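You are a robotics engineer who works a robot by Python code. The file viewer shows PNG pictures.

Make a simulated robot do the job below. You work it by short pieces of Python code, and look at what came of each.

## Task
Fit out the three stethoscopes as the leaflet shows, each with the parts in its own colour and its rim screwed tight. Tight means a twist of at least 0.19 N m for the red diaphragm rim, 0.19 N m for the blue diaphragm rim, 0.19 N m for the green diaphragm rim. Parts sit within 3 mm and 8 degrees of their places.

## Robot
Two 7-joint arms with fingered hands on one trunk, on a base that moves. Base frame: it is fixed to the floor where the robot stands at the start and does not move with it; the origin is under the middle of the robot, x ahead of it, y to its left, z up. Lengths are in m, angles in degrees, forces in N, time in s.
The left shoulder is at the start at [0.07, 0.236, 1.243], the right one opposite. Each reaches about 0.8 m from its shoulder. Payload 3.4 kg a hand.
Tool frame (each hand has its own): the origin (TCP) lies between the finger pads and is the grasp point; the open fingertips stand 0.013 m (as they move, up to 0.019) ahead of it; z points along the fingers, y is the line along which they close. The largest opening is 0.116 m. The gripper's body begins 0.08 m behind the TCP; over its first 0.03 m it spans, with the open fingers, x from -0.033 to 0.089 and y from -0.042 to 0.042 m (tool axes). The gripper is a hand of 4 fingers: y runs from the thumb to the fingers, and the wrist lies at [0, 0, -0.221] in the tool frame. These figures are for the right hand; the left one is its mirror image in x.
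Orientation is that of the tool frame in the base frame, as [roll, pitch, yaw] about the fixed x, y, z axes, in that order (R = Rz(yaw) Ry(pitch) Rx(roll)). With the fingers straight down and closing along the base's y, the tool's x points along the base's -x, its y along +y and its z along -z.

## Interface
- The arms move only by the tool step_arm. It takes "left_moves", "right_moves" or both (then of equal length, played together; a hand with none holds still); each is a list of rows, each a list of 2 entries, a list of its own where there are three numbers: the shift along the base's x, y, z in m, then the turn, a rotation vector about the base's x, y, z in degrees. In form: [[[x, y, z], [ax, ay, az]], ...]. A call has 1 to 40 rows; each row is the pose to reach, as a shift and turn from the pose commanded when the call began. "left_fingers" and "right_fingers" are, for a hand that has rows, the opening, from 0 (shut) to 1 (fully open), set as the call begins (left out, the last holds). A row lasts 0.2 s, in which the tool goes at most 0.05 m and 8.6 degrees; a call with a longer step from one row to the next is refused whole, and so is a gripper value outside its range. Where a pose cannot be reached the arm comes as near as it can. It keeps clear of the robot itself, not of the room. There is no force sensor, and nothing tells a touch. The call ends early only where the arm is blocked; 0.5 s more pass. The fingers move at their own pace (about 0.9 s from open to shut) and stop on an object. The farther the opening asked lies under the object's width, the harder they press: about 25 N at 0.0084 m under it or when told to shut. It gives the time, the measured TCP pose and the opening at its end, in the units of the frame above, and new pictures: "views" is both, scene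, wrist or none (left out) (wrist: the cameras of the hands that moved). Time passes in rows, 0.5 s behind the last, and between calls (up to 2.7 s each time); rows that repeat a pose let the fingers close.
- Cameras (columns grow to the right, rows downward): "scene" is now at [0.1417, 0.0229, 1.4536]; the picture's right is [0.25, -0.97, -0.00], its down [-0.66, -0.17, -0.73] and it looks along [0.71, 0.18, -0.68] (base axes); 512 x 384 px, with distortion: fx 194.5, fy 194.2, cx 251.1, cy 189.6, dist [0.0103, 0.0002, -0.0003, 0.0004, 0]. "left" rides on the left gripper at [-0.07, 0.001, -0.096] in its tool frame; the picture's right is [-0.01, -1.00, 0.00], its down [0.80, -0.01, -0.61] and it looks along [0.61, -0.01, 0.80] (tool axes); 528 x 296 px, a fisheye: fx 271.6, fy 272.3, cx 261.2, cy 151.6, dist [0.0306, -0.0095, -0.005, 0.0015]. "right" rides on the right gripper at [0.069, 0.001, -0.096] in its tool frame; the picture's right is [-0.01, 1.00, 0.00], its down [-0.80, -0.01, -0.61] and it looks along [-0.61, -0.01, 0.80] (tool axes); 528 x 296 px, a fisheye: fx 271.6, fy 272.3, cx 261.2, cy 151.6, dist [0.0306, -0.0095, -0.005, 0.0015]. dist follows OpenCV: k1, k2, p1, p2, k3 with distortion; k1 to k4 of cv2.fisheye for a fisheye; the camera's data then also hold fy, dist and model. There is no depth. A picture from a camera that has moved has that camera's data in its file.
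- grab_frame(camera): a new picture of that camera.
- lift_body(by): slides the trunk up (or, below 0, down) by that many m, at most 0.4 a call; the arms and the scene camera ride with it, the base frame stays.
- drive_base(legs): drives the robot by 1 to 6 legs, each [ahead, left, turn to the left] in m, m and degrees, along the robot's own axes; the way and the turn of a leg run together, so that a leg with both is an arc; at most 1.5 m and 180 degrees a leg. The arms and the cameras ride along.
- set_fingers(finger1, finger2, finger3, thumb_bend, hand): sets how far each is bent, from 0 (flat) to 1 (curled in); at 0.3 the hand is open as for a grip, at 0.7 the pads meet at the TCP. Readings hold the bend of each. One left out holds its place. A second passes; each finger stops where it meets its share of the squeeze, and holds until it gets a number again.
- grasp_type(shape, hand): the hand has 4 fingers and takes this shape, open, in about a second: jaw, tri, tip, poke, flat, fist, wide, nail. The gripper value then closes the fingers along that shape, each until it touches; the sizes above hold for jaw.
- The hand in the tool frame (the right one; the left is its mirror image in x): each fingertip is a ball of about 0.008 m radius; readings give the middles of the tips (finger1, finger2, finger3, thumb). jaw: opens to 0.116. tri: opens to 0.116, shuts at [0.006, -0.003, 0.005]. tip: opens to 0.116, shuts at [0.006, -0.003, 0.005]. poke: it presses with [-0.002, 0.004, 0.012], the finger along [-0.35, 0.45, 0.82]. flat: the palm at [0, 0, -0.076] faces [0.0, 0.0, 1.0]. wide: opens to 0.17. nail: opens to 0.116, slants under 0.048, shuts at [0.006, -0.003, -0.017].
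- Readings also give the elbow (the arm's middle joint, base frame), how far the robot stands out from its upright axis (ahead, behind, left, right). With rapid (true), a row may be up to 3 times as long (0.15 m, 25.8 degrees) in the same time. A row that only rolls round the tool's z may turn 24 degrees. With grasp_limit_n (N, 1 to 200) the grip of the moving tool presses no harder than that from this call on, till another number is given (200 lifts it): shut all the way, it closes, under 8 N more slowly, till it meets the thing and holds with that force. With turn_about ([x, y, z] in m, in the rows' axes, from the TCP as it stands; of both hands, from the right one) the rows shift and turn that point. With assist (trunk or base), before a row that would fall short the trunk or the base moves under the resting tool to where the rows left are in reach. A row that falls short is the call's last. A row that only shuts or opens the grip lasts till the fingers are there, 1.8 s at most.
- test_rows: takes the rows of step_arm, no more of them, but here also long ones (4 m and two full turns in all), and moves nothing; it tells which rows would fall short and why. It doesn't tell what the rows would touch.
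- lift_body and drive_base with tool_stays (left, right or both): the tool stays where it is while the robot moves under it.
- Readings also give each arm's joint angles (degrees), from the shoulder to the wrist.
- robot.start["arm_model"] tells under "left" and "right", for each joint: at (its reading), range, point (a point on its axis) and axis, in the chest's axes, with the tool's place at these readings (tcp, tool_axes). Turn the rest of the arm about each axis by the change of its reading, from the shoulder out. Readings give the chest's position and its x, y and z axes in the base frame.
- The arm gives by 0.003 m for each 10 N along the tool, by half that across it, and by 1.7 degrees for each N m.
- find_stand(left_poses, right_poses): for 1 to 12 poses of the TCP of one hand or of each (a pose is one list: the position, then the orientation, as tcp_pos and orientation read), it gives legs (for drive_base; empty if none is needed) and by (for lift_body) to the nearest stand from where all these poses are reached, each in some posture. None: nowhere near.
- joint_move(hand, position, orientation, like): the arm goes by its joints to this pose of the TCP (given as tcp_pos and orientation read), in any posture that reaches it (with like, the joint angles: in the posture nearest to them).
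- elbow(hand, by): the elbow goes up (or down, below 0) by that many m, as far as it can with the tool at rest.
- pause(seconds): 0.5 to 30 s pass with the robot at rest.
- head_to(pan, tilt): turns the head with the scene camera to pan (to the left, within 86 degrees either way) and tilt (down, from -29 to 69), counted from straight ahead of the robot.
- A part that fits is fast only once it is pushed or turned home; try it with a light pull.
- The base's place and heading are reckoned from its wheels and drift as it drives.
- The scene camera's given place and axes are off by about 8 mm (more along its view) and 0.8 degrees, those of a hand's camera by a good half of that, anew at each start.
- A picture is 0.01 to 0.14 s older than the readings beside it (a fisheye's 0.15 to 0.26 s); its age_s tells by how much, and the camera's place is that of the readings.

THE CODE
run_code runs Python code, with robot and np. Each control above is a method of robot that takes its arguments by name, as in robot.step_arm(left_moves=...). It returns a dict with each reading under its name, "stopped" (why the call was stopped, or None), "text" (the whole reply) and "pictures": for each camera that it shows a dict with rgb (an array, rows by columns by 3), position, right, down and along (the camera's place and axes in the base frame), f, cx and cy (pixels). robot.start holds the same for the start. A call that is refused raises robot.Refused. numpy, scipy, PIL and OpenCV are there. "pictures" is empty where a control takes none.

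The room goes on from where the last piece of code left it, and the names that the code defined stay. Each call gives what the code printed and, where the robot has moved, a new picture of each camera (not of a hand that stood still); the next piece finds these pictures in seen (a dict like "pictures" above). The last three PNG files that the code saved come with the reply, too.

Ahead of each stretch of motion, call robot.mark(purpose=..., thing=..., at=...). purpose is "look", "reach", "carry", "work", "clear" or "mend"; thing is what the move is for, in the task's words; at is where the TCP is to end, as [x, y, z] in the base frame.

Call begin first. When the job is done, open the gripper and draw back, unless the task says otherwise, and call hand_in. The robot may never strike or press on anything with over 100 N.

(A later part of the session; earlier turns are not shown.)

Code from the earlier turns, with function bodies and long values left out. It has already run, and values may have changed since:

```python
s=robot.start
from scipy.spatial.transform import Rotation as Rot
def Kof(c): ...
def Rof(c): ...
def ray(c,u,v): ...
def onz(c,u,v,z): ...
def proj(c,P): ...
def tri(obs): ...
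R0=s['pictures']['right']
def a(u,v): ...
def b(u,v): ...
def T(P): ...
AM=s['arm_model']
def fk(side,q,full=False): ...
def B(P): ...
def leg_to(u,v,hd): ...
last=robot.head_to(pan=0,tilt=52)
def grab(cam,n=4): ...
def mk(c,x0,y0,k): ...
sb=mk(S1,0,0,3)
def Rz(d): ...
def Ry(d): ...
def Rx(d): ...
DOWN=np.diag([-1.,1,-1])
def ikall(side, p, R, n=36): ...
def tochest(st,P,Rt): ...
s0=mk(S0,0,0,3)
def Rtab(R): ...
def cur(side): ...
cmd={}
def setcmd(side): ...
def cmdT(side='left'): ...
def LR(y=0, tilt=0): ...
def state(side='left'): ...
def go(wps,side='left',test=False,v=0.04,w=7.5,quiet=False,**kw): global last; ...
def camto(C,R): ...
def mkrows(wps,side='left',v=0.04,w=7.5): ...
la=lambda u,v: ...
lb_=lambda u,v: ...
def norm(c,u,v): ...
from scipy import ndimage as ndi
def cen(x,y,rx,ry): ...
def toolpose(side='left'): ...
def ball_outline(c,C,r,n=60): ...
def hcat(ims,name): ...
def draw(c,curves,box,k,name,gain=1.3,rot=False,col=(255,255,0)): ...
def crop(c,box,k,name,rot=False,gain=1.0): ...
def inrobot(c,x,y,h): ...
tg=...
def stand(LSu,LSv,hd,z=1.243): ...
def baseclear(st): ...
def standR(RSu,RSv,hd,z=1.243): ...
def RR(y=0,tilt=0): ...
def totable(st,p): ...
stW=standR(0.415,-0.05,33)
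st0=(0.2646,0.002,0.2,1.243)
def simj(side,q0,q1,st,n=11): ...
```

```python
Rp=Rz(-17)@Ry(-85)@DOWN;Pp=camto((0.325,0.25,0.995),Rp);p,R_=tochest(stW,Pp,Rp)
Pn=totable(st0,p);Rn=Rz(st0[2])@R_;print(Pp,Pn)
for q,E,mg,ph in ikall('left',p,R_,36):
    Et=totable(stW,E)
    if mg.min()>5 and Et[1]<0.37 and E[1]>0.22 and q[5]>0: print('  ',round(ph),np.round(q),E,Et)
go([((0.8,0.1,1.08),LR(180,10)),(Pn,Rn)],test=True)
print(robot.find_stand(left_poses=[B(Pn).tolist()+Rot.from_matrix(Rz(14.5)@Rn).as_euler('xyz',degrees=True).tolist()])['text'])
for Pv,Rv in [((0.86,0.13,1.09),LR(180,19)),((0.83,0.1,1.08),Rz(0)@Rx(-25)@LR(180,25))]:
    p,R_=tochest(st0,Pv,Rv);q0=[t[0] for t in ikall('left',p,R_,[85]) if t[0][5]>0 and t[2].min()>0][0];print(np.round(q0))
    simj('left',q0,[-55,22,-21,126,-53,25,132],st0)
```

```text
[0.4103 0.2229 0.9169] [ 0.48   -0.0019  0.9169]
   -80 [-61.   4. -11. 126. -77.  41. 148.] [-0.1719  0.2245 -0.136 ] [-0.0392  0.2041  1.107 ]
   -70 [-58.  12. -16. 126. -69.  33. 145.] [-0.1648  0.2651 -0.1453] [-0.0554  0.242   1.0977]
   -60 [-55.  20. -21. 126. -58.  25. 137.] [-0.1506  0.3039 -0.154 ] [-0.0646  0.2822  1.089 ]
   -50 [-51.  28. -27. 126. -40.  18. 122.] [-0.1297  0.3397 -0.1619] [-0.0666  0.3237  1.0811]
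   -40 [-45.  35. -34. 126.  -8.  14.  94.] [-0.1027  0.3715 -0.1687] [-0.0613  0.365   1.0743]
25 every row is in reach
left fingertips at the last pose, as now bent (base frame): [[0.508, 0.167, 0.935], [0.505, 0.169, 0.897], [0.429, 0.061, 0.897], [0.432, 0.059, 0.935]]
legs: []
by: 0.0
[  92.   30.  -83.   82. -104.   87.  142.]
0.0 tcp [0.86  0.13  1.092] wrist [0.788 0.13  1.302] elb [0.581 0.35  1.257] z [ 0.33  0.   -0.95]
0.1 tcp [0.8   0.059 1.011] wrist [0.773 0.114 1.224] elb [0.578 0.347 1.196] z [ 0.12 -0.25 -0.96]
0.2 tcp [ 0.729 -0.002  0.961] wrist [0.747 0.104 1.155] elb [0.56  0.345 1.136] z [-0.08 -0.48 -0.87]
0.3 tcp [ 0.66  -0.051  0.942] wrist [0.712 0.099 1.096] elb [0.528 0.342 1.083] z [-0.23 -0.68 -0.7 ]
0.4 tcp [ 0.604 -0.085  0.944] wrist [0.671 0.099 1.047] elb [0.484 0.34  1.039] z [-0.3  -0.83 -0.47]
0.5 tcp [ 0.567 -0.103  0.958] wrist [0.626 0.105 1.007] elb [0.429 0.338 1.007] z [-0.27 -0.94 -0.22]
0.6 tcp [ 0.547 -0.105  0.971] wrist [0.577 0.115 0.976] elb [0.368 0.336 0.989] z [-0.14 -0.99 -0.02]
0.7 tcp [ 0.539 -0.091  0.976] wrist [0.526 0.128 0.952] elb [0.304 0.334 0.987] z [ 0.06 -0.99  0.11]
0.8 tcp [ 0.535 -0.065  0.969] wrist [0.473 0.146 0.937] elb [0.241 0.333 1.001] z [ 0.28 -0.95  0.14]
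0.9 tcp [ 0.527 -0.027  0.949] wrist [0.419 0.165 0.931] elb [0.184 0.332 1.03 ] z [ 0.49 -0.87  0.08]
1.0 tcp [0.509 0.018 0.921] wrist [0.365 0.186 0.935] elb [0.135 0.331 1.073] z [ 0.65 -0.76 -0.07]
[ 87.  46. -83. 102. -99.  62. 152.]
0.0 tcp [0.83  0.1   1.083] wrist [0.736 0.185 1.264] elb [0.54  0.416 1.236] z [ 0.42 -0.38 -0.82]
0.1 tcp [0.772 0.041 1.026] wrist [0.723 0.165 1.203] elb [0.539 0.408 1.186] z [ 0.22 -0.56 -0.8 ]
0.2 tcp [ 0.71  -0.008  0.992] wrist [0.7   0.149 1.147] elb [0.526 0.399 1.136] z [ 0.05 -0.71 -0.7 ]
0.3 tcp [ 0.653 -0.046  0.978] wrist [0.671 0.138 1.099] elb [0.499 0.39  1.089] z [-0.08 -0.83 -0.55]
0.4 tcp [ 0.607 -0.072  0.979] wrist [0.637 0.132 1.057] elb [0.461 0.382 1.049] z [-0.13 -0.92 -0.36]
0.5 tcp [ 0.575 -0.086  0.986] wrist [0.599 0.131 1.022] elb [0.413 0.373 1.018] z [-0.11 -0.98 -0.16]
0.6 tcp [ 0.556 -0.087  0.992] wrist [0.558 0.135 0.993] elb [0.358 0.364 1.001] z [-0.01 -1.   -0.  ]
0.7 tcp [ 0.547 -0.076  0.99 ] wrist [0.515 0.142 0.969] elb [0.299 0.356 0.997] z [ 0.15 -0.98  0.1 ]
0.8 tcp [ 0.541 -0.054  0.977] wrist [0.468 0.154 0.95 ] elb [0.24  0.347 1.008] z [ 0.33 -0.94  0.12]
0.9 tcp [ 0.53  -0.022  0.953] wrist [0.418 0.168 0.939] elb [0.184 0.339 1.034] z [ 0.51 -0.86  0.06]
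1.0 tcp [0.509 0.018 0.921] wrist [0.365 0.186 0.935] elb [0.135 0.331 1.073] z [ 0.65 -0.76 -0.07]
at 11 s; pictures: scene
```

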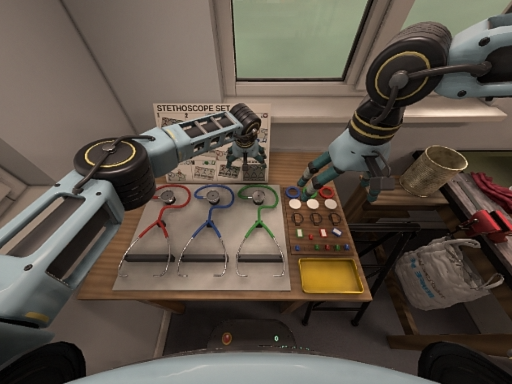

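```python
HP=np.array([[x,y,0.013] for x in(-.027,.027) for y in(-.074,.074)]+[[x,y,-0.1] for x in(-.1,.04) for y in(-.045,.045)])
def clear_path(side,q0,q1,st,n=21):
    o=[]
    for f in np.linspace(0,1,n):
        q=np.array(q0)*(1-f)+np.array(q1)*f;p,R,P=fk(side,q,True)
        H=np.array([totable(st,p+R@h) for h in HP]);W=totable(st,P[5]);E=totable(st,P[3])
        over=H[H[:,0]>0.525];zmin=min(over[:,2].min() if len(over) else 9,W[2]-0.05 if W[0]>0.49 else 9)
        rh=np.array([[0.635+x,-0.17+y,1.125] for x in(-.03,.03) for y in(-.074,.074)]+[[0.55,-0.13,1.2]])
        o.append([f,zmin,E[1]+0.065 if E[2]<1.12 else 0,np.linalg.norm(H[:,None]-rh[None],axis=2).min()])
    o=np.array(o);return o[:,1].min().round(3),o[:,2].max().round(3),o[:,3].min().round(3)
Pp=camto((0.32,0.25,1.005),Rp);p,R_=tochest(stW,Pp,Rp);Pn=totable(st0,p);Rn=Rz(st0[2])@R_
qP=[t[0] for t in ikall('left',p,R_,[-68]) if t[0][5]>0 and t[2].min()>0][0];print(Pn,np.round(qP))
for Pv,Rv in [((0.83,0.1,1.08),Rx(-25)@LR(180,25)),((0.84,0.04,1.09),Rx(-25)@LR(180,25)),((0.85,0.05,1.11),Rx(-20)@LR(180,25)),((0.85,0.07,1.12),Rx(-12)@LR(180,25))]:
  for ph in (80,100):
    p,R_=tochest(st0,Pv,Rv);q0=[t[0] for t in ikall('left',p,R_,[ph]) if t[0][5]>0 and t[2].min()>0][0];print(Pv,np.round(q0),clear_path('left',q0,qP,st0))
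```

```text
[0.4758 0.0008 0.9269] [-59.  17. -18. 128. -65.  28. 142.]
(0.83, 0.1, 1.08) [  82.   45.  -76.  102. -102.   65.  152.] (np.float64(0.897), np.float64(0.454), np.float64(0.066))
(0.83, 0.1, 1.08) [ 102.   46. -102.  102.  -92.   51.  154.] (np.float64(0.897), np.float64(0.446), np.float64(0.054))
(0.84, 0.04, 1.09) [  85.   34.  -78.   95. -104.   67.  157.] (np.float64(0.897), np.float64(0.422), np.float64(0.063))
(0.84, 0.04, 1.09) [ 101.   35. -100.   95.  -94.   53.  159.] (np.float64(0.897), np.float64(0.414), np.float64(0.052))
(0.85, 0.05, 1.11) [  88.   32.  -77.   91. -104.   73.  154.] (np.float64(0.897), np.float64(0.41), np.float64(0.064))
(0.85, 0.05, 1.11) [103.  32. -98.  91. -92.  59. 156.] (np.float64(0.897), np.float64(0.406), np.float64(0.053))
(0.85, 0.07, 1.12) [  90.   30.  -77.   90. -106.   81.  152.] (np.float64(0.897), np.float64(0.405), np.float64(0.065))
(0.85, 0.07, 1.12) [105.  31. -97.  90. -94.  68. 154.] (np.float64(0.897), np.float64(0.402), np.float64(0.054))
at 11 s; pictures: none, as the robot has not moved
```

```python
Pp=camto((0.32,0.25,1.015),Rp);p,R_=tochest(stW,Pp,Rp);Pn=totable(st0,p);Rn=Rz(st0[2])@R_
qP=[t[0] for t in ikall('left',p,R_,[-66]) if t[0][5]>0 and t[2].min()>0][0];print(Pn,np.round(qP))
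def eul(Rt): return Rot.from_matrix(Rz(14.5)@Rt).as_euler('xyz',degrees=True).tolist()
robot.mark(purpose="clear",thing="leaflet",at=B(Pn).tolist())
go([((0.85,0.06,1.115),Rx(-15)@LR(180,25))])
cp=clear_path('left',last['left_joint angles'],qP,st0);print(cp)
if cp[0]>0.9 and cp[1]<0.425 and cp[2]>0.045:
    last=robot.joint_move(hand='left',position=B(Pn).tolist(),orientation=eul(Rn),like=qP.tolist())
    cmd['left']=(B(Pn),Rz(14.5)@Rn);state('left');print(last['stands out'])
```

```text
[0.4758 0.0008 0.9369] [-59.  19. -19. 130. -65.  26. 143.]
t 12.8 stopped None tcpT [0.8494 0.0583 1.116 ] err mm [-0.6 -1.7  1. ] rot err [ 0.16  0.01 -0.11] w 0.116 q [99.1, 31.8, -90.8, 91.1, -97.5, 69.1, 155.1] elb [0.5737 0.3582 1.2885] chest [0.2634 0.0021 1.2473]
(np.float64(0.907), np.float64(0.409), np.float64(0.054))
t 17.1 stopped None tcpT [0.4756 0.0015 0.9366] err mm [-0.2  0.6 -0.3] rot err [-0.03 -0.12 -0.2 ] w 0.116 q [-63.2, 18.7, -22.2, 130.4, -60.0, 25.6, 132.5] elb [0.106  0.3179 1.1006] chest [0.2615 0.0017 1.2438]
[0.423, 0.263, 0.38, 0.471]
at 17 s; pictures: scene, left
```

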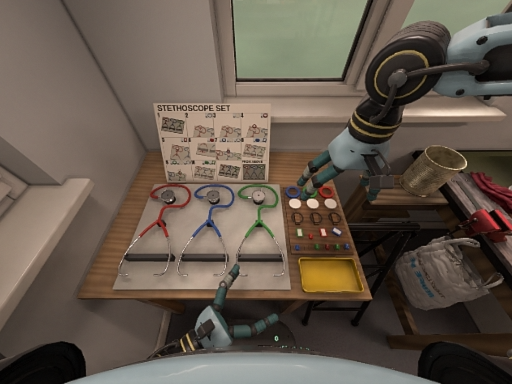

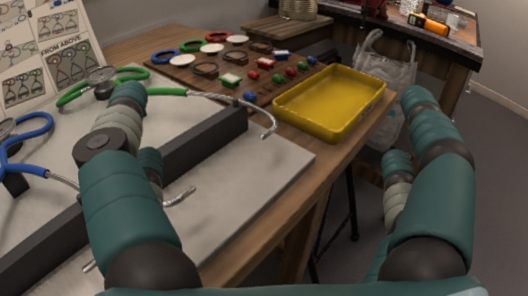

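```python
L2=grab('left',6);S2=grab('scene',6)
crop(L2,(130,15,350,145),7,'a.png',gain=1.5)
lg=leg_to(stW[0],stW[1],14.5+33);print(lg)
robot.mark(purpose="reach",thing="gasket for the red stethoscope",at=B([0.633,0.17,1.137]).tolist())
last=robot.drive_base(legs=[lg]);print(last['stopped'],last['robot x, y, heading'],T(last['chest position']))
last=robot.head_to(pan=-36,tilt=55)
print(last['text'])
```

```text
[0.0021186092854715175, 0.11334607122263429, 32.8]
None [0.1927, 0.1608, 47.9] [0.2289 0.1122 1.2431]
time_s: 20.3
left_tcp_pos: [0.3408, 0.3204, 0.9372]
left_orientation: [178.9, 85.1, 176.6]
left_gripper_width: 0.116
left_shape: jaw
left_bend: [0.3, 0.3, 0.3, 0.3]
left_fingertips: [[-0.0191, 0.0656, 0.0046], [0.0192, 0.066, 0.004], [0.0191, -0.0658, 0.0049], [-0.019, -0.0658, 0.0051]]
left_joint angles: [-63.3, 18.7, -22.2, 130.4, -59.9, 25.7, 132.3]
left_elbow: [-0.1392, 0.2589, 1.1015]
right_tcp_pos: [0.5733, 0.325, 1.1377]
right_orientation: [180.0, -0.1, -132.3]
right_gripper_width: 0.1162
right_shape: jaw
right_bend: [0.3, 0.3, 0.3, 0.3]
right_fingertips: [[0.0189, 0.0659, 0.0052], [-0.0185, 0.0658, 0.0048], [-0.0192, -0.0659, 0.0051], [0.0187, -0.0657, 0.0048]]
right_joint angles: [-24.7, 140.2, 41.1, 122.1, -48.6, 71.6, 144.1]
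right_elbow: [0.6129, 0.032, 1.437]
trunk travel left (down, up): [-0.75, 0.19]
robot x, y, heading: [0.1927, 0.1608, 47.9]
stands out: [0.423, 0.263, 0.379, 0.472]
chest position: [0.1962, 0.165, 1.2438]
chest axes: [[0.6718, 0.7407, -0.0006], [-0.7407, 0.6718, 0.0004], [0.0007, 0.0002, 1.0]]
head pan, tilt: [-35.9, 55.1]
at 20 s; pictures: scene, right, left, a.png
```

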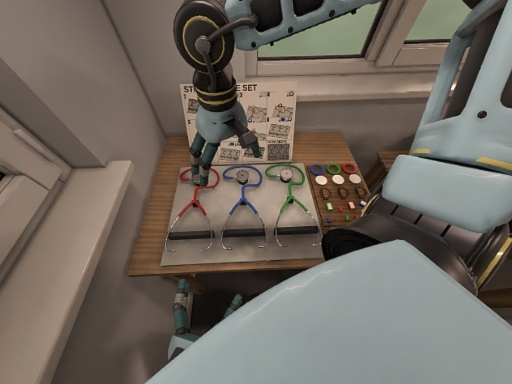

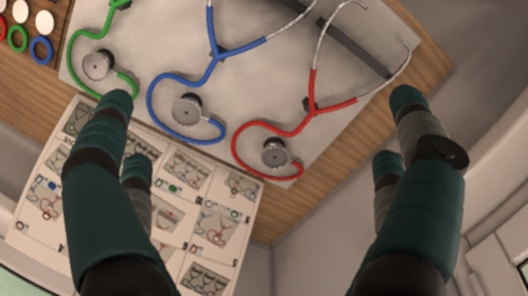

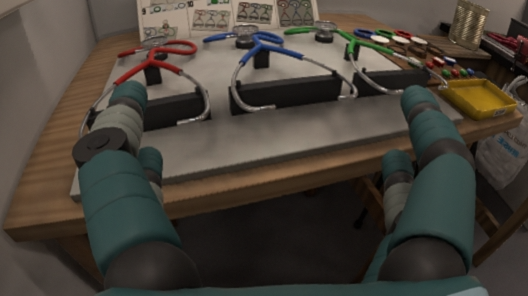

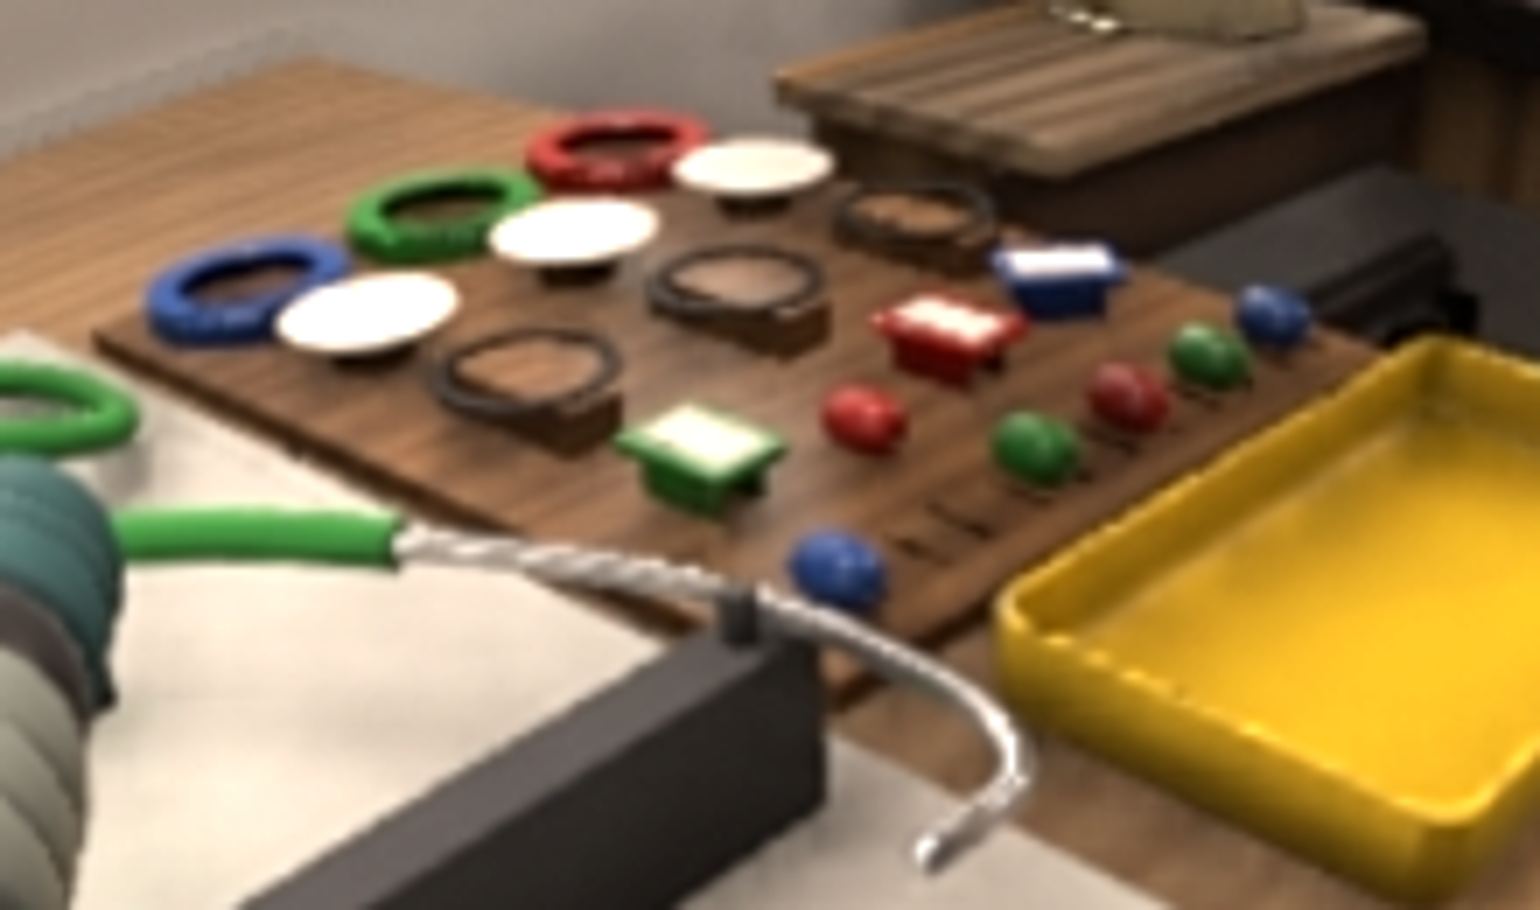

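```python
V={}
def snap(name,cam='right',n=4):
    c=grab(cam,n);c['tips']=np.array(last[cam+'_fingertips']) if cam!='scene' else None
    c['cmd']=cmd.get(cam);c['read']=toolpose(cam) if cam!='scene' else None;V[name]=c;return c
setcmd('right');setcmd('left')
c=snap('r0',n=6);L3=snap('l0','left',6);S3=snap('s0','scene',4)
p,R=toolpose('right');print(R.T@(c['position']-p),Rof(c)@R)
p,R=np.array(s['right_tcp_pos']),Rot.from_euler('xyz',s['right_orientation'],degrees=True).as_matrix();print(R.T@(R0['position']-p),Rof(R0)@R)
ch=T(last['chest position']);stW=(ch[0],ch[1],33.3,ch[2])
def qfor(P,R,ph,side='right'):
    p,R_=tochest(stW,P,R);o=[t[0] for t in ikall(side,p,R_,[ph]) if t[0][5]>0 and t[2].min()>0 and t[0][2]<0]
    return o[0] if o else None
P1_,R1_=np.array((0.70,-0.19,1.0)),RR(-110)
for ph in (-80,-90,-100,-110): print(ph,qfor(P1_,R1_,ph),qfor((0.733,-0.16,0.85),RR(0),ph))
simj('right',last['right_joint angles'],qfor(P1_,R1_,-95),stW)
go([(P1_,R1_),((0.733,-0.16,0.85),RR(0)),((0.733,-0.16,0.92),RR(0)),((0.81,0.304,0.92),RR(0))],'right',test=True,w=8.5,v=0.049)
```

```text
[ 0.0689  0.0001 -0.0974] [[-0.0103  0.9999 -0.0032]
 [-0.7931 -0.0101 -0.6091]
 [-0.6091 -0.0038  0.7931]]
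[ 0.0686  0.0008 -0.0964] [[-0.0115  0.9999 -0.0001]
 [-0.7954 -0.0092 -0.606 ]
 [-0.6059 -0.0069  0.7955]]
-80 [ 118.1111  118.7887 -113.9168  125.3869 -100.0848   98.6387   61.9433] None
-90 [ 102.2756  117.0287 -105.6977  125.3869  -97.2377   89.5222   62.458 ] None
-100 [ 85.2984 116.7339 -96.2619 125.3869 -94.3491  80.4018  62.2045] None
-110 [ 68.3212 117.9496 -86.7497 125.3869 -91.0143  71.3103  61.1911] None
0.0 tcp [0.634 0.171 1.139] wrist [0.634 0.17  1.36 ] elb [ 0.598 -0.123  1.437] z [ 0.  0. -1.]
0.1 tcp [0.691 0.116 1.152] wrist [0.665 0.125 1.372] elb [ 0.572 -0.156  1.445] z [ 0.12 -0.04 -0.99]
0.2 tcp [0.731 0.055 1.164] wrist [0.688 0.072 1.381] elb [ 0.545 -0.19   1.443] z [ 0.19 -0.08 -0.98]
0.3 tcp [ 0.755 -0.008  1.17 ] wrist [0.704 0.017 1.384] elb [ 0.52  -0.221  1.433] z [ 0.23 -0.11 -0.97]
0.4 tcp [ 0.764 -0.065  1.164] wrist [ 0.713 -0.037  1.377] elb [ 0.498 -0.25   1.414] z [ 0.23 -0.13 -0.96]
0.5 tcp [ 0.763 -0.112  1.146] wrist [ 0.717 -0.084  1.361] elb [ 0.481 -0.275  1.389] z [ 0.21 -0.12 -0.97]
0.6 tcp [ 0.756 -0.144  1.118] wrist [ 0.718 -0.121  1.335] elb [ 0.468 -0.295  1.359] z [ 0.18 -0.11 -0.98]
0.7 tcp [ 0.747 -0.161  1.084] wrist [ 0.718 -0.145  1.303] elb [ 0.462 -0.309  1.326] z [ 0.13 -0.08 -0.99]
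0.8 tcp [ 0.736 -0.164  1.047] wrist [ 0.718 -0.154  1.268] elb [ 0.461 -0.317  1.292] z [ 0.08 -0.04 -1.  ]
0.9 tcp [ 0.727 -0.154  1.012] wrist [ 0.718 -0.15   1.233] elb [ 0.467 -0.32   1.26 ] z [ 0.04 -0.02 -1.  ]
1.0 tcp [ 0.719 -0.135  0.981] wrist [ 0.719 -0.135  1.202] elb [ 0.477 -0.318  1.232] z [ 0. -0. -1.]
33 every row is in reach
right fingertips at the last pose, as now bent (base frame): [[0.742, 0.438, 0.915], [0.706, 0.428, 0.915], [0.673, 0.556, 0.915], [0.709, 0.566, 0.915]]
at 20 s; pictures: scene
```

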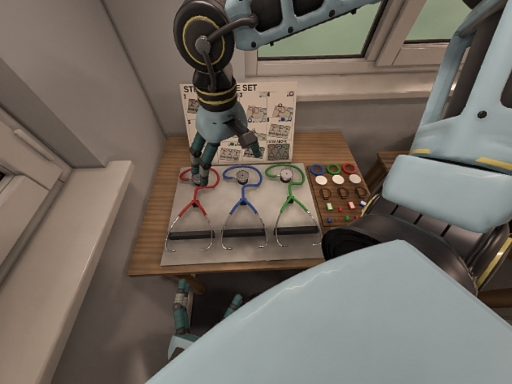

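```python
def ikall(side,p,R,n=36):
    m=AM[side]; S=np.array(m['point'][1]); W=p-0.2215*R[:,2]; d=np.linalg.norm(W-S); l1,l2=0.275,0.305
    if d>l1+l2-0.0005 or d<0.1: return []
    ax=(W-S)/d; a_=(l1*l1-l2*l2+d*d)/(2*d); h=np.sqrt(l1*l1-a_*a_)
    e1=np.array([0,0,-1.]);e1=e1-ax*(ax@e1);e1/=np.linalg.norm(e1);e2=np.cross(ax,e1)
    A=[np.array(x)/np.linalg.norm(x) for x in m['axis']];P=np.array(m['point']);at=np.array(m['at'])
    u0=(P[3]-P[1]);u0/=np.linalg.norm(u0);f0=P[5]-P[3];f0/=np.linalg.norm(f0);T0=np.array(m['tool_axes']).T
    def rot(a,t): return Rot.from_rotvec(a*t).as_matrix()
    def ang(a,x,y):
        x=x-a*(a@x);y=y-a*(a@y);return np.arctan2(a@np.cross(x,y),x@y)
    def fr(a,b):
        n_=np.cross(a,b);n_/=np.linalg.norm(n_);return np.array([a,n_,np.cross(a,n_)]).T
    def pk2(w1,w2,x,y):
        c=w1@w2;al=(c*(w2@x)-w1@y)/(c*c-1);be=(c*(w1@y)-w2@x)/(c*c-1);cr=np.cross(w1,w2)
        g2=(1-al*al-be*be-2*al*be*c)/(cr@cr)
        if g2<0: return []
        return [(ang(w1,al*w1+be*w2+g*cr,y),ang(w2,x,al*w1+be*w2+g*cr)) for g in (np.sqrt(g2),-np.sqrt(g2))]
    out=[]
    for ph in (np.linspace(-np.pi,np.pi,n,endpoint=False) if np.isscalar(n) else np.radians(n)):
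        E=S+a_*ax+h*(np.cos(ph)*e1+np.sin(ph)*e2);u=(E-S)/l1;f=(W-E)/l2
        t4=np.arccos(np.clip(u@f,-1,1))-np.arccos(u0@f0);f1=rot(A[3],t4)@f0;Rs=fr(u,f)@fr(u0,f1).T
        for t1,t2 in pk2(A[0],A[1],A[2],Rs@A[2]):
            R12=rot(A[0],t1)@rot(A[1],t2);t3=ang(A[2],A[3],R12.T@Rs@A[3]);R4=R12@rot(A[2],t3)@rot(A[3],t4)
            for t5,t6 in pk2(A[4],A[5],T0[:,2],R4.T@R[:,2]):
                R6=R4@rot(A[4],t5)@rot(A[5],t6);t7=ang(A[6],T0[:,0],R6.T@R[:,0])
                q=(at+np.degrees([t1,t2,t3,t4,t5,t6,t7])+180)%360-180
                rg=np.array(m['range']);mg=np.minimum(q-rg[:,0],rg[:,1]-q)
                out.append((q,E,mg,np.degrees(ph)))
    return out
for k,(P,y) in tg.items():
    p,R=tochest(stW,P,RR(y));o=[t for t in ikall('right',p,R,-np.arange(20,150,10)) if t[0][5]>0 and t[2][[0,1,2,4,5]].min()>5 and t[0][2]<0]
    o.sort(key=lambda t:-t[2][[0,1,2,4,5]].min())
    print('  ',k,p,[(round(t[3]),np.round(t[0]).astype(int).tolist(),np.round(fk('right',t[0])[0]-p,4)) for t in o[:1]],sorted(set(round(t[3]) for t in o)))
for ph in (-60,-70,-80,-90,-100,-110,-120): print(ph,qfor(P1_,R1_,ph),qfor((0.733,-0.16,0.85),RR(0),ph))
```

```text
rimR [ 0.2972 -0.6745 -0.4038] [(-120, [11, 87, -47, 60, -73, 58, -90], array([-0.    ,  0.0002,  0.0001]))] [-120, -110]
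   rimB [ 0.3686 -0.5659 -0.4038] [(-110, [42, 84, -71, 79, -88, 60, -64], array([-0.    ,  0.0002,  0.0001]))] [-120, -110, -100, -90, -80]
   tipB2 [ 0.107  -0.5652 -0.4018] [(-140, [54, 124, -112, 110, -85, 34, -77], array([0.    , 0.0001, 0.0001]))] [-140, -130, -120, -110, -100]
   tipB1 [ 0.1932 -0.4339 -0.4018] [(-130, [44, 112, -97, 130, -114, 42, -29], array([-0.    ,  0.    ,  0.0001]))] [-140, -130, -120, -110, -100, -90, -80]
   chR [ 0.5899 -0.1561 -0.3738] [(-90, [75, 17, -93, 48, -96, 75, -24], array([-0.0002,  0.0002,  0.0002]))] [-130, -120, -110, -100, -90, -80, -70, -60, -50, -40, -30]
   chG [ 0.4082 -0.4328 -0.3738] [(-100, [58, 80, -81, 98, -99, 68, -37], array([-0.    ,  0.0001,  0.0001]))] [-110, -100, -90, -80, -70, -60]
   eRL [ 0.3777  0.0144 -0.3708] [(-90, [77, 14, -103, 97, -105, 76, 119], array([-0.    ,  0.0001,  0.0001]))] [-140, -130, -120, -110, -100, -90, -80, -70, -60, -50, -40, -30]
   eRR [ 0.3475 -0.0316 -0.3708] [(-90, [77, 24, -105, 110, -109, 76, -57], array([-0.0001, -0.    ,  0.0001]))] [-140, -130, -120, -110, -100, -90, -80, -70, -60, -50, -40]
   eBR [ 0.2569 -0.1695 -0.3708] [(-90, [74, 59, -113, 140, -124, 75, -59], array([-0.    , -0.    ,  0.0001]))] [-110, -100, -90, -80, -70, -60, -50, -40]
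   eGL [ 0.1965 -0.2614 -0.3708] [(-100, [-9, 92, -41, 152, -135, 67, 104], array([0., 0., 0.]))] [-140, -130, -120, -110, -100]
   eGR [ 0.1663 -0.3074 -0.3708] [(-110, [62, 109, -117, 153, -137, 60, -92], array([-0.    , -0.0001,  0.0001]))] [-140, -130, -120, -110, -100]
-60 [ 133.3748  135.1186 -115.6058  125.3869 -110.6521  112.6065   46.3102] [ 144.9925  138.7261 -145.4586  110.5281 -129.5195   93.6027  -66.3782]
-70 [ 120.965   131.4896 -110.3844  125.3869 -104.4627  104.535    49.0031] [ 138.176   131.6407 -145.7993  110.5281 -123.2498   87.3014  -61.7386]
-80 [ 107.2417  128.7633 -103.6979  125.3869  -98.819    96.2441   50.7394] [ 130.266   124.5825 -144.7173  110.5281 -117.4381   80.5473  -57.7652]
-90 [ 92.4186 127.1839 -95.8177 125.3869 -93.457   87.8281  51.6457] [ 120.2979  117.7114 -141.3224  110.5281 -111.9615   73.4379  -54.4109]
-100 [ 77.0622 126.9232 -87.366  125.3869 -88.1407  79.3644  51.7659] [ 106.3413  111.3432 -133.7522  110.5281 -106.6854   66.0539  -51.6521]
-110 [ 61.9508 128.012  -79.1765 125.3869 -82.6302  70.9272  51.0635] [  84.7121  106.2079 -118.386   110.5281 -101.4545   58.4644  -49.5034]
-120 [ 47.7621 130.3263 -71.982  125.3869 -76.646   62.5999  49.4097] [ 52.4414 103.8468 -92.315  110.5281 -96.0702  50.7319 -48.0408]
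at 20 s; pictures: none, as the robot has not moved
```

```python
def mkrows(wps,side='right',v=0.04,w=7.5):
    p0,R0_=cmd[side]; p,R=p0,R0_; rows=[]; prev=np.zeros(3)
    for wp in wps:
        P=B(wp[0]);Rn=Rz(14.5)@wp[1];vv=wp[2] if len(wp)>2 else v;ww=wp[3] if len(wp)>3 else w
        rv=Rot.from_matrix(Rn@R.T).as_rotvec()
        n=max(1,int(np.ceil(max(np.linalg.norm(P-p)/vv,np.degrees(np.linalg.norm(rv))/ww)-1e-6)))
        for i in range(1,n+1):
            Pi=p+(P-p)*i/n;Ri=Rot.from_rotvec(rv*i/n).as_matrix()@R
            r=Rot.from_matrix(Ri@R0_.T).as_rotvec(degrees=True);a_=np.linalg.norm(r)
            if a_>1e-3:
                cands=[r/a_*(a_+360*k) for k in (-1,0,1)];r=min(cands,key=lambda c:np.linalg.norm(c-prev))
            prev=r
            rows.append([(Pi-p0).tolist(),r.tolist()])
        p,R=P,Rn
    return rows,(p,R)
def go(wps,side='right',test=False,v=0.04,w=8.0,quiet=False,f=None,**kw):
    global last
    rows,end=mkrows(wps,side,v,w)
    if test:
        print(len(rows),robot.test_rows(**{side+'_moves':rows})['text'].split('\n')[0]);return
    if f is not None: kw[side+'_fingers']=float(f)
    last=robot.step_arm(**{side+'_moves':rows},**kw)
    cmd[side]=end
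    if last['stopped']: print(last['text'])
    if not quiet: state(side)
def mark(p,t,P): robot.mark(purpose=p,thing=t,at=B(P).tolist())
mark("reach","gasket for the red stethoscope",(0.733,-0.16,0.85))
go([((0.70,-0.15,1.0),RR(-100))])
c=snap('r1');crop(c,(0,0,528,296),3,'a.png')
```

```text
t 23.3 stopped None tcpT [ 0.699  -0.1509  1.0001] err mm [-1.  -0.9  0.1] rot err [-0.  -0.  -0.2] w 0.1163 q [-52.3, 50.6, 63.0, 129.6, -105.8, 107.2, 46.9] elb [ 0.4491 -0.3028  1.1401] chest [0.2302 0.1078 1.2437]
at 23 s; pictures: scene, right, a.png
```

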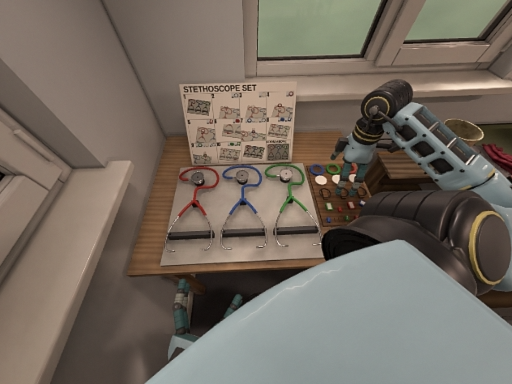

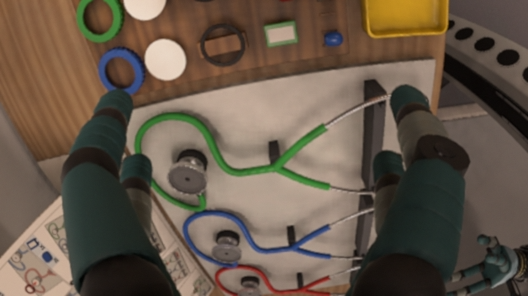

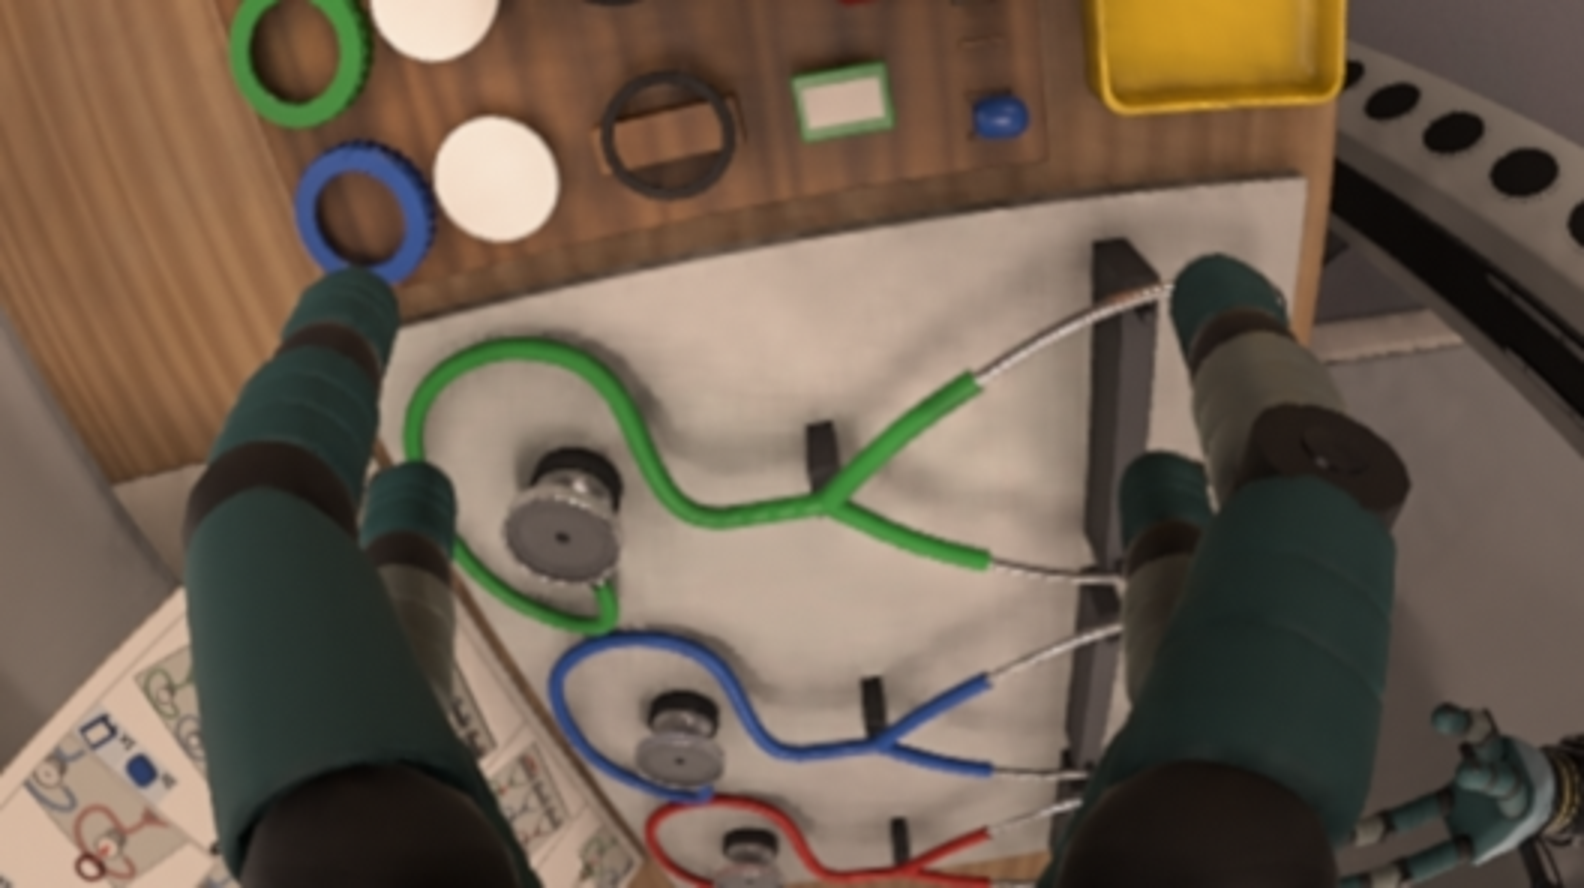

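```python
go([((0.735,-0.175,0.935),RR(-35))])
c=snap('r2');crop(c,(0,0,528,296),3,'a.png')
```

```text
t 25.5 stopped None tcpT [ 0.7351 -0.1743  0.9349] err mm [ 0.1  0.7 -0.1] rot err [0.39 0.21 0.3 ] w 0.1163 q [-51.8, 52.8, 52.5, 117.1, -111.7, 95.3, -25.6] elb [ 0.4568 -0.3014  1.1394] chest [0.2312 0.1085 1.2445]
at 25 s; pictures: scene, right, a.png
```

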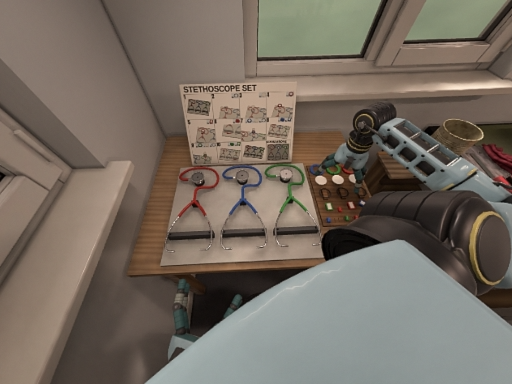

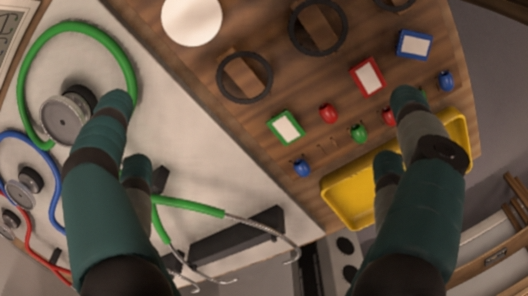

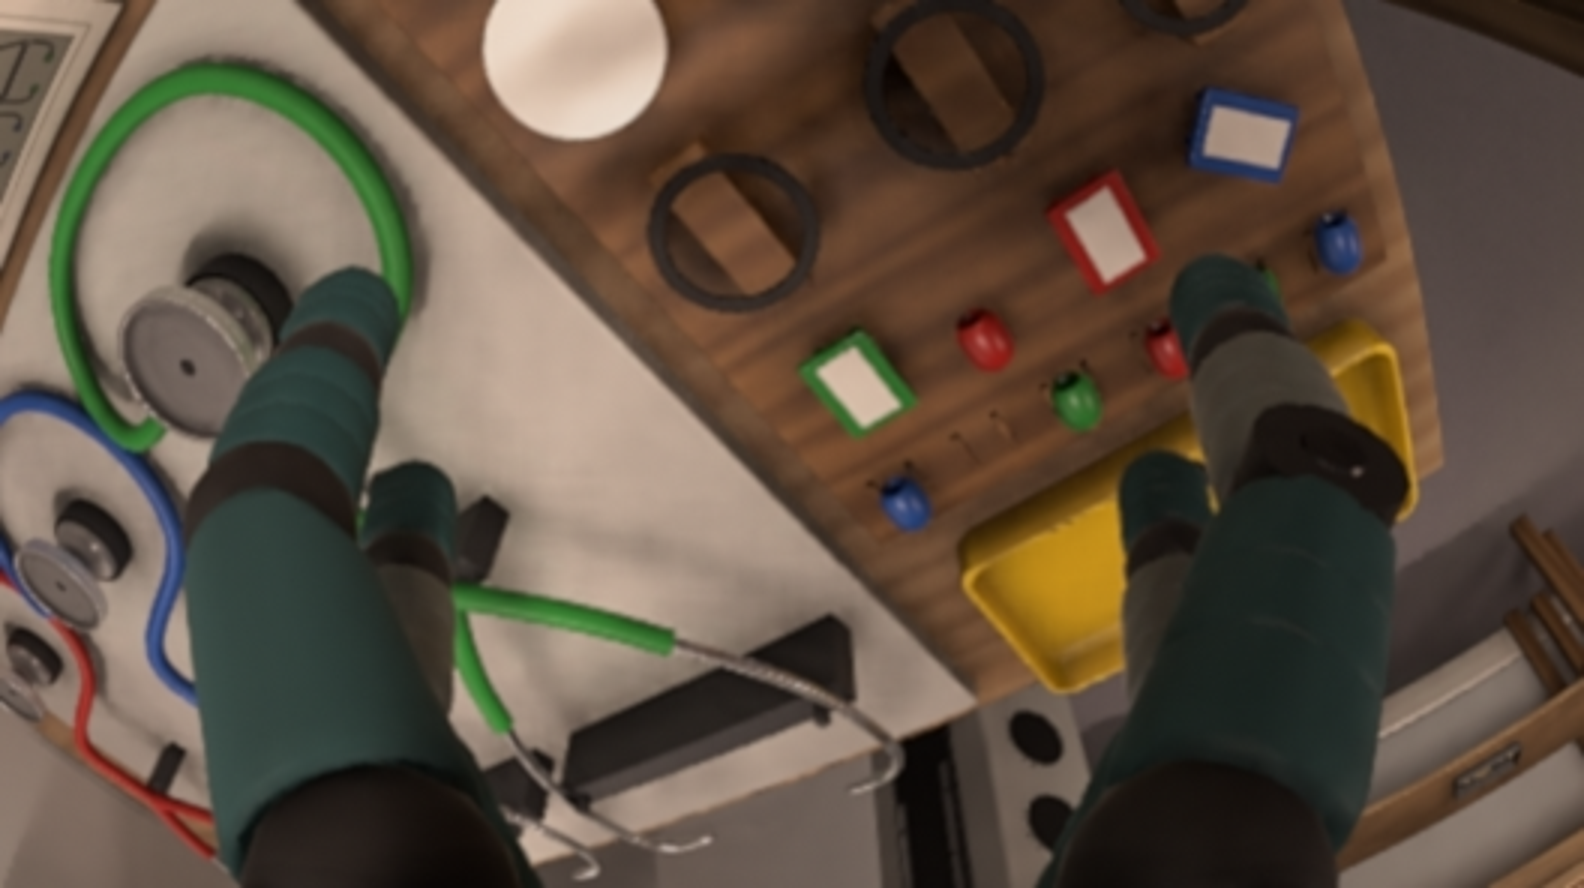

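```python
RT=Rz(-14.5)
HE={'right':np.zeros(6),'left':np.zeros(6)}   # camera-frame shift, rotvec
def camT(c,he=None,dv=None,side='right'):
    he=HE[side] if he is None else he
    Rc=Rof(c)@RT.T; p=RT@np.array(c['position'])
    p=p+Rc.T@he[:3]; Rc=Rot.from_rotvec(he[3:]).as_matrix().T@Rc
    if dv is not None:
        p=p+dv[:3]; Rc=Rc@Rot.from_rotvec(dv[3:]).as_matrix().T
    o=dict(c);o['position']=p;o['right'],o['down'],o['along']=Rc;return o
def CT(name):
    side='left' if name[0]=='l' else 'right'
    return camT(V[name],side=side,dv=DV.get(name))
DV={}
def model(o,t):
    k=o['kind'];x=o['x']
    if k in('circle','ring'): return np.stack([x[0]+x[3]*np.cos(t),x[1]+x[3]*np.sin(t),x[2]+0*t],1)
    if k=='rect':
        s_=np.floor(t).astype(int)%4;f=(t-np.floor(t))*2-1
        lx=np.choose(s_,[1+0*f,-f,-1+0*f,f])*x[4];ly=np.choose(s_,[f,1+0*f,-f,-1+0*f])*x[5]
        return np.stack([x[0]+lx*np.cos(x[3])-ly*np.sin(x[3]),x[1]+lx*np.sin(x[3])+ly*np.cos(x[3]),x[2]+0*t],1)
    if k=='point': return np.array([x[:3]])
def tsamp(o):
    if o['kind']=='rect': return np.concatenate([i+np.linspace(.2,.8,7) for i in range(4)])
    return np.linspace(0,2*np.pi,48,endpoint=False)
def lin(a): return (np.asarray(a,float)/255)**2.2
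def samp(img,uv): return ndi.map_coordinates(img,[uv[...,1],uv[...,0]],order=3,mode='nearest')
def chan(c,name):
    a=c['rgbf']
    if name=='g': return a.mean(2)
    if name=='b': return a[...,2]
    if name=='r': return a[...,0]
def extract(c,o,rng=4,mask=None,thr=2.):
    t=tsamp(o);uv=proj(c,model(o,t));tg_=proj(c,model(o,t+1e-3))-uv;tg_/=np.linalg.norm(tg_,axis=1)[:,None]
    n=np.stack([tg_[:,1],-tg_[:,0]],1);cc=proj(c,[o['x'][:3]])[0];n*=np.sign(((uv-cc)*n).sum(1))[:,None]
    img=chan(c,o.get('ch','g'));out=[]
    for i in range(len(t)):
        if not(3<uv[i,0]<524 and 3<uv[i,1]<292): continue
        if mask is not None and mask[int(round(uv[i,1])),int(round(uv[i,0]))]: continue
        if o['kind']=='ring':
            dist=np.linalg.norm(model(o,t[i:i+1])[0]-c['position']);hw=o['hw']*c['f']/dist
            ss=np.arange(-rng-hw-2,rng+hw+2,0.1);pr=samp(img,uv[i]+ss[:,None]*n[i]);g=ndi.gaussian_filter1d(pr,4,order=1)*10
            i1=np.argmin(np.where(np.abs(ss+hw)<=rng,g,1e9));i2=np.argmax(np.where(np.abs(ss-hw)<=rng,g,-1e9))
            if -g[i1]<thr or g[i2]<thr or abs((ss[i2]-ss[i1])/2-hw)>max(0.3*hw,0.8): continue
            sv=(ss[i1]+ss[i2])/2
        else:
            ss=np.arange(-rng-2,rng+2,0.05);pr=samp(img,uv[i]+ss[:,None]*n[i]);g=ndi.gaussian_filter1d(pr,8,order=1)*20*o.get('pol',-1)
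            j=np.argmax(np.where(np.abs(ss)<=rng,g,-1e9))
            if g[j]<o.get('thr',8) or abs(ss[j])>rng-0.1: continue
            sv=ss[j]
        out.append((t[i],*(uv[i]+sv*n[i]),*n[i]))
    return np.array(out)
def fingermask(c,d=2):
    a=c['rgbf'];m=(a[...,1]>a[...,0]+4)&(a[...,2]>a[...,0]+2)&(np.abs(a[...,1]-a[...,2])<12)
    m=ndi.binary_opening(m,iterations=2);return ndi.binary_dilation(m,iterations=d+1)
OBJ={};OBS={}
def centroid(c,u,v,r,dark=True):
    g=c['rgbf'].mean(2);yy,xx=np.mgrid[:g.shape[0],:g.shape[1]]
    for _ in range(4):
        d=np.hypot(xx-u,yy-v);bg=np.median(g[(d>r)&(d<r+1.5)]);w=np.clip((bg-g) if dark else (g-bg),0,None)*(d<=r);w=np.clip(w-0.25*w.max(),0,None)
        u,v=(xx*w).sum()/w.sum(),(yy*w).sum()/w.sum()
    return u,v
c=V['r0'];crop(c,(0,0,528,296),3,'a.png')
k3=lambda u,v:((u+.5)/3-.5,(v+.5)/3-.5)
def tr(lst): return tri([(CT(n),*uv) for n,uv in lst])
print(tr([('r1',k3(496,178)),('r2',k3(575,50)),('r0',(43.5,21.5))]))
print(tr([('r1',k3(668,134)),('r2',k3(735,232))]))
print(tr([('r1',k3(562,538)),('r2',k3(188,368)),('r0',(96.5,66))]))
print(tr([('r1',k3(679,761)),('r2',k3(61,587)),('r0',(186.5,111.5))]))
print(tr([('r1',k3(842,102)),('r2',k3(858,385))]))
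```

```text
(array([ 0.7961, -0.1598,  0.8431]), [[-0.4, 0.3], [0.7, 0.2], [0.1, 0.0]])
(array([ 0.7366, -0.1597,  0.8385]), [[-0.0, -0.3], [-0.4, 0.2]])
(array([ 0.8131, -0.0216,  0.8657]), [[1.4, 0.4], [-1.0, -1.5], [-0.4, -0.2]])
(array([0.8105, 0.1433, 0.8681]), [[1.6, 0.9], [-1.3, -1.9], [-0.4, -0.6]])
(array([ 0.6805, -0.16  ,  0.8394]), [[-0.1, -0.8], [-0.8, 0.5]])
at 25 s; pictures: a.png
```

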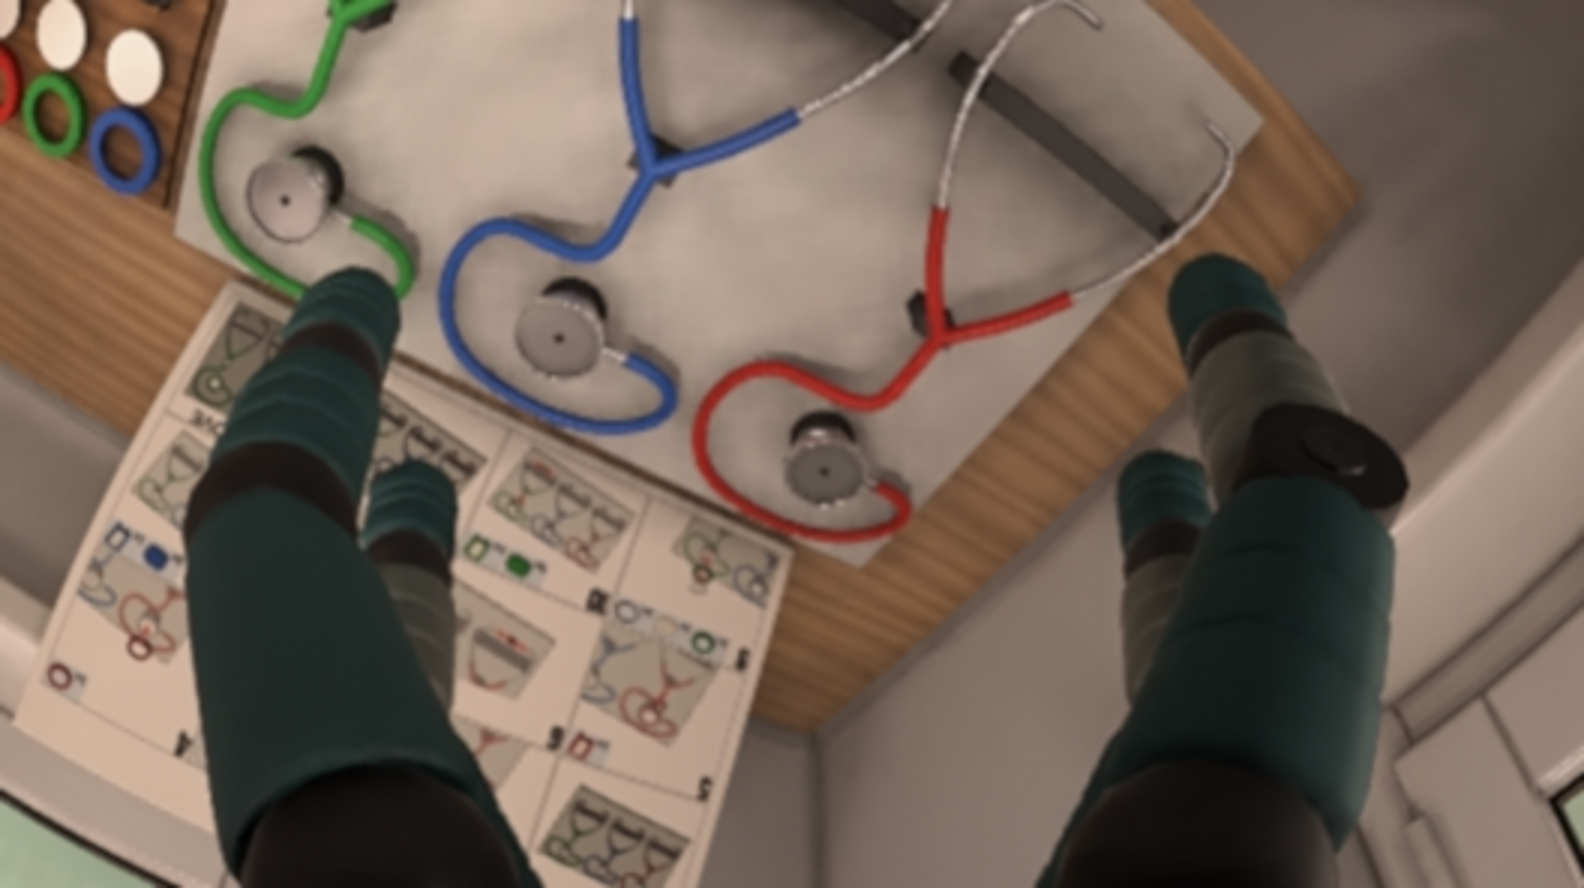

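```python
go([((0.7366,-0.1597,0.882),RR(0))],f=0.45)
c=snap('r3');print(last['right_fingertips'])
p,R=cur('right')
cs=[ball_outline(CT('r3'),p+R@np.array(f),0.008) for f in last['right_fingertips']]
draw(c,cs,(0,0,528,296),3,'a.png')
```

```text
t 27.0 stopped None tcpT [ 0.7363 -0.1597  0.8815] err mm [-0.3 -0.  -0.5] rot err [-0.3  0.2 -0.1] w 0.0494 q [-47.4, 53.2, 40.1, 113.9, -117.4, 88.5, -58.3] elb [ 0.4641 -0.2943  1.125 ] chest [0.2309 0.1072 1.2433]
[[0.0189, 0.0333, 0.005], [-0.0183, 0.0328, 0.0048], [-0.0196, -0.0334, 0.0055], [0.0193, -0.0324, 0.0051]]
at 27 s; pictures: scene, right, a.png
```

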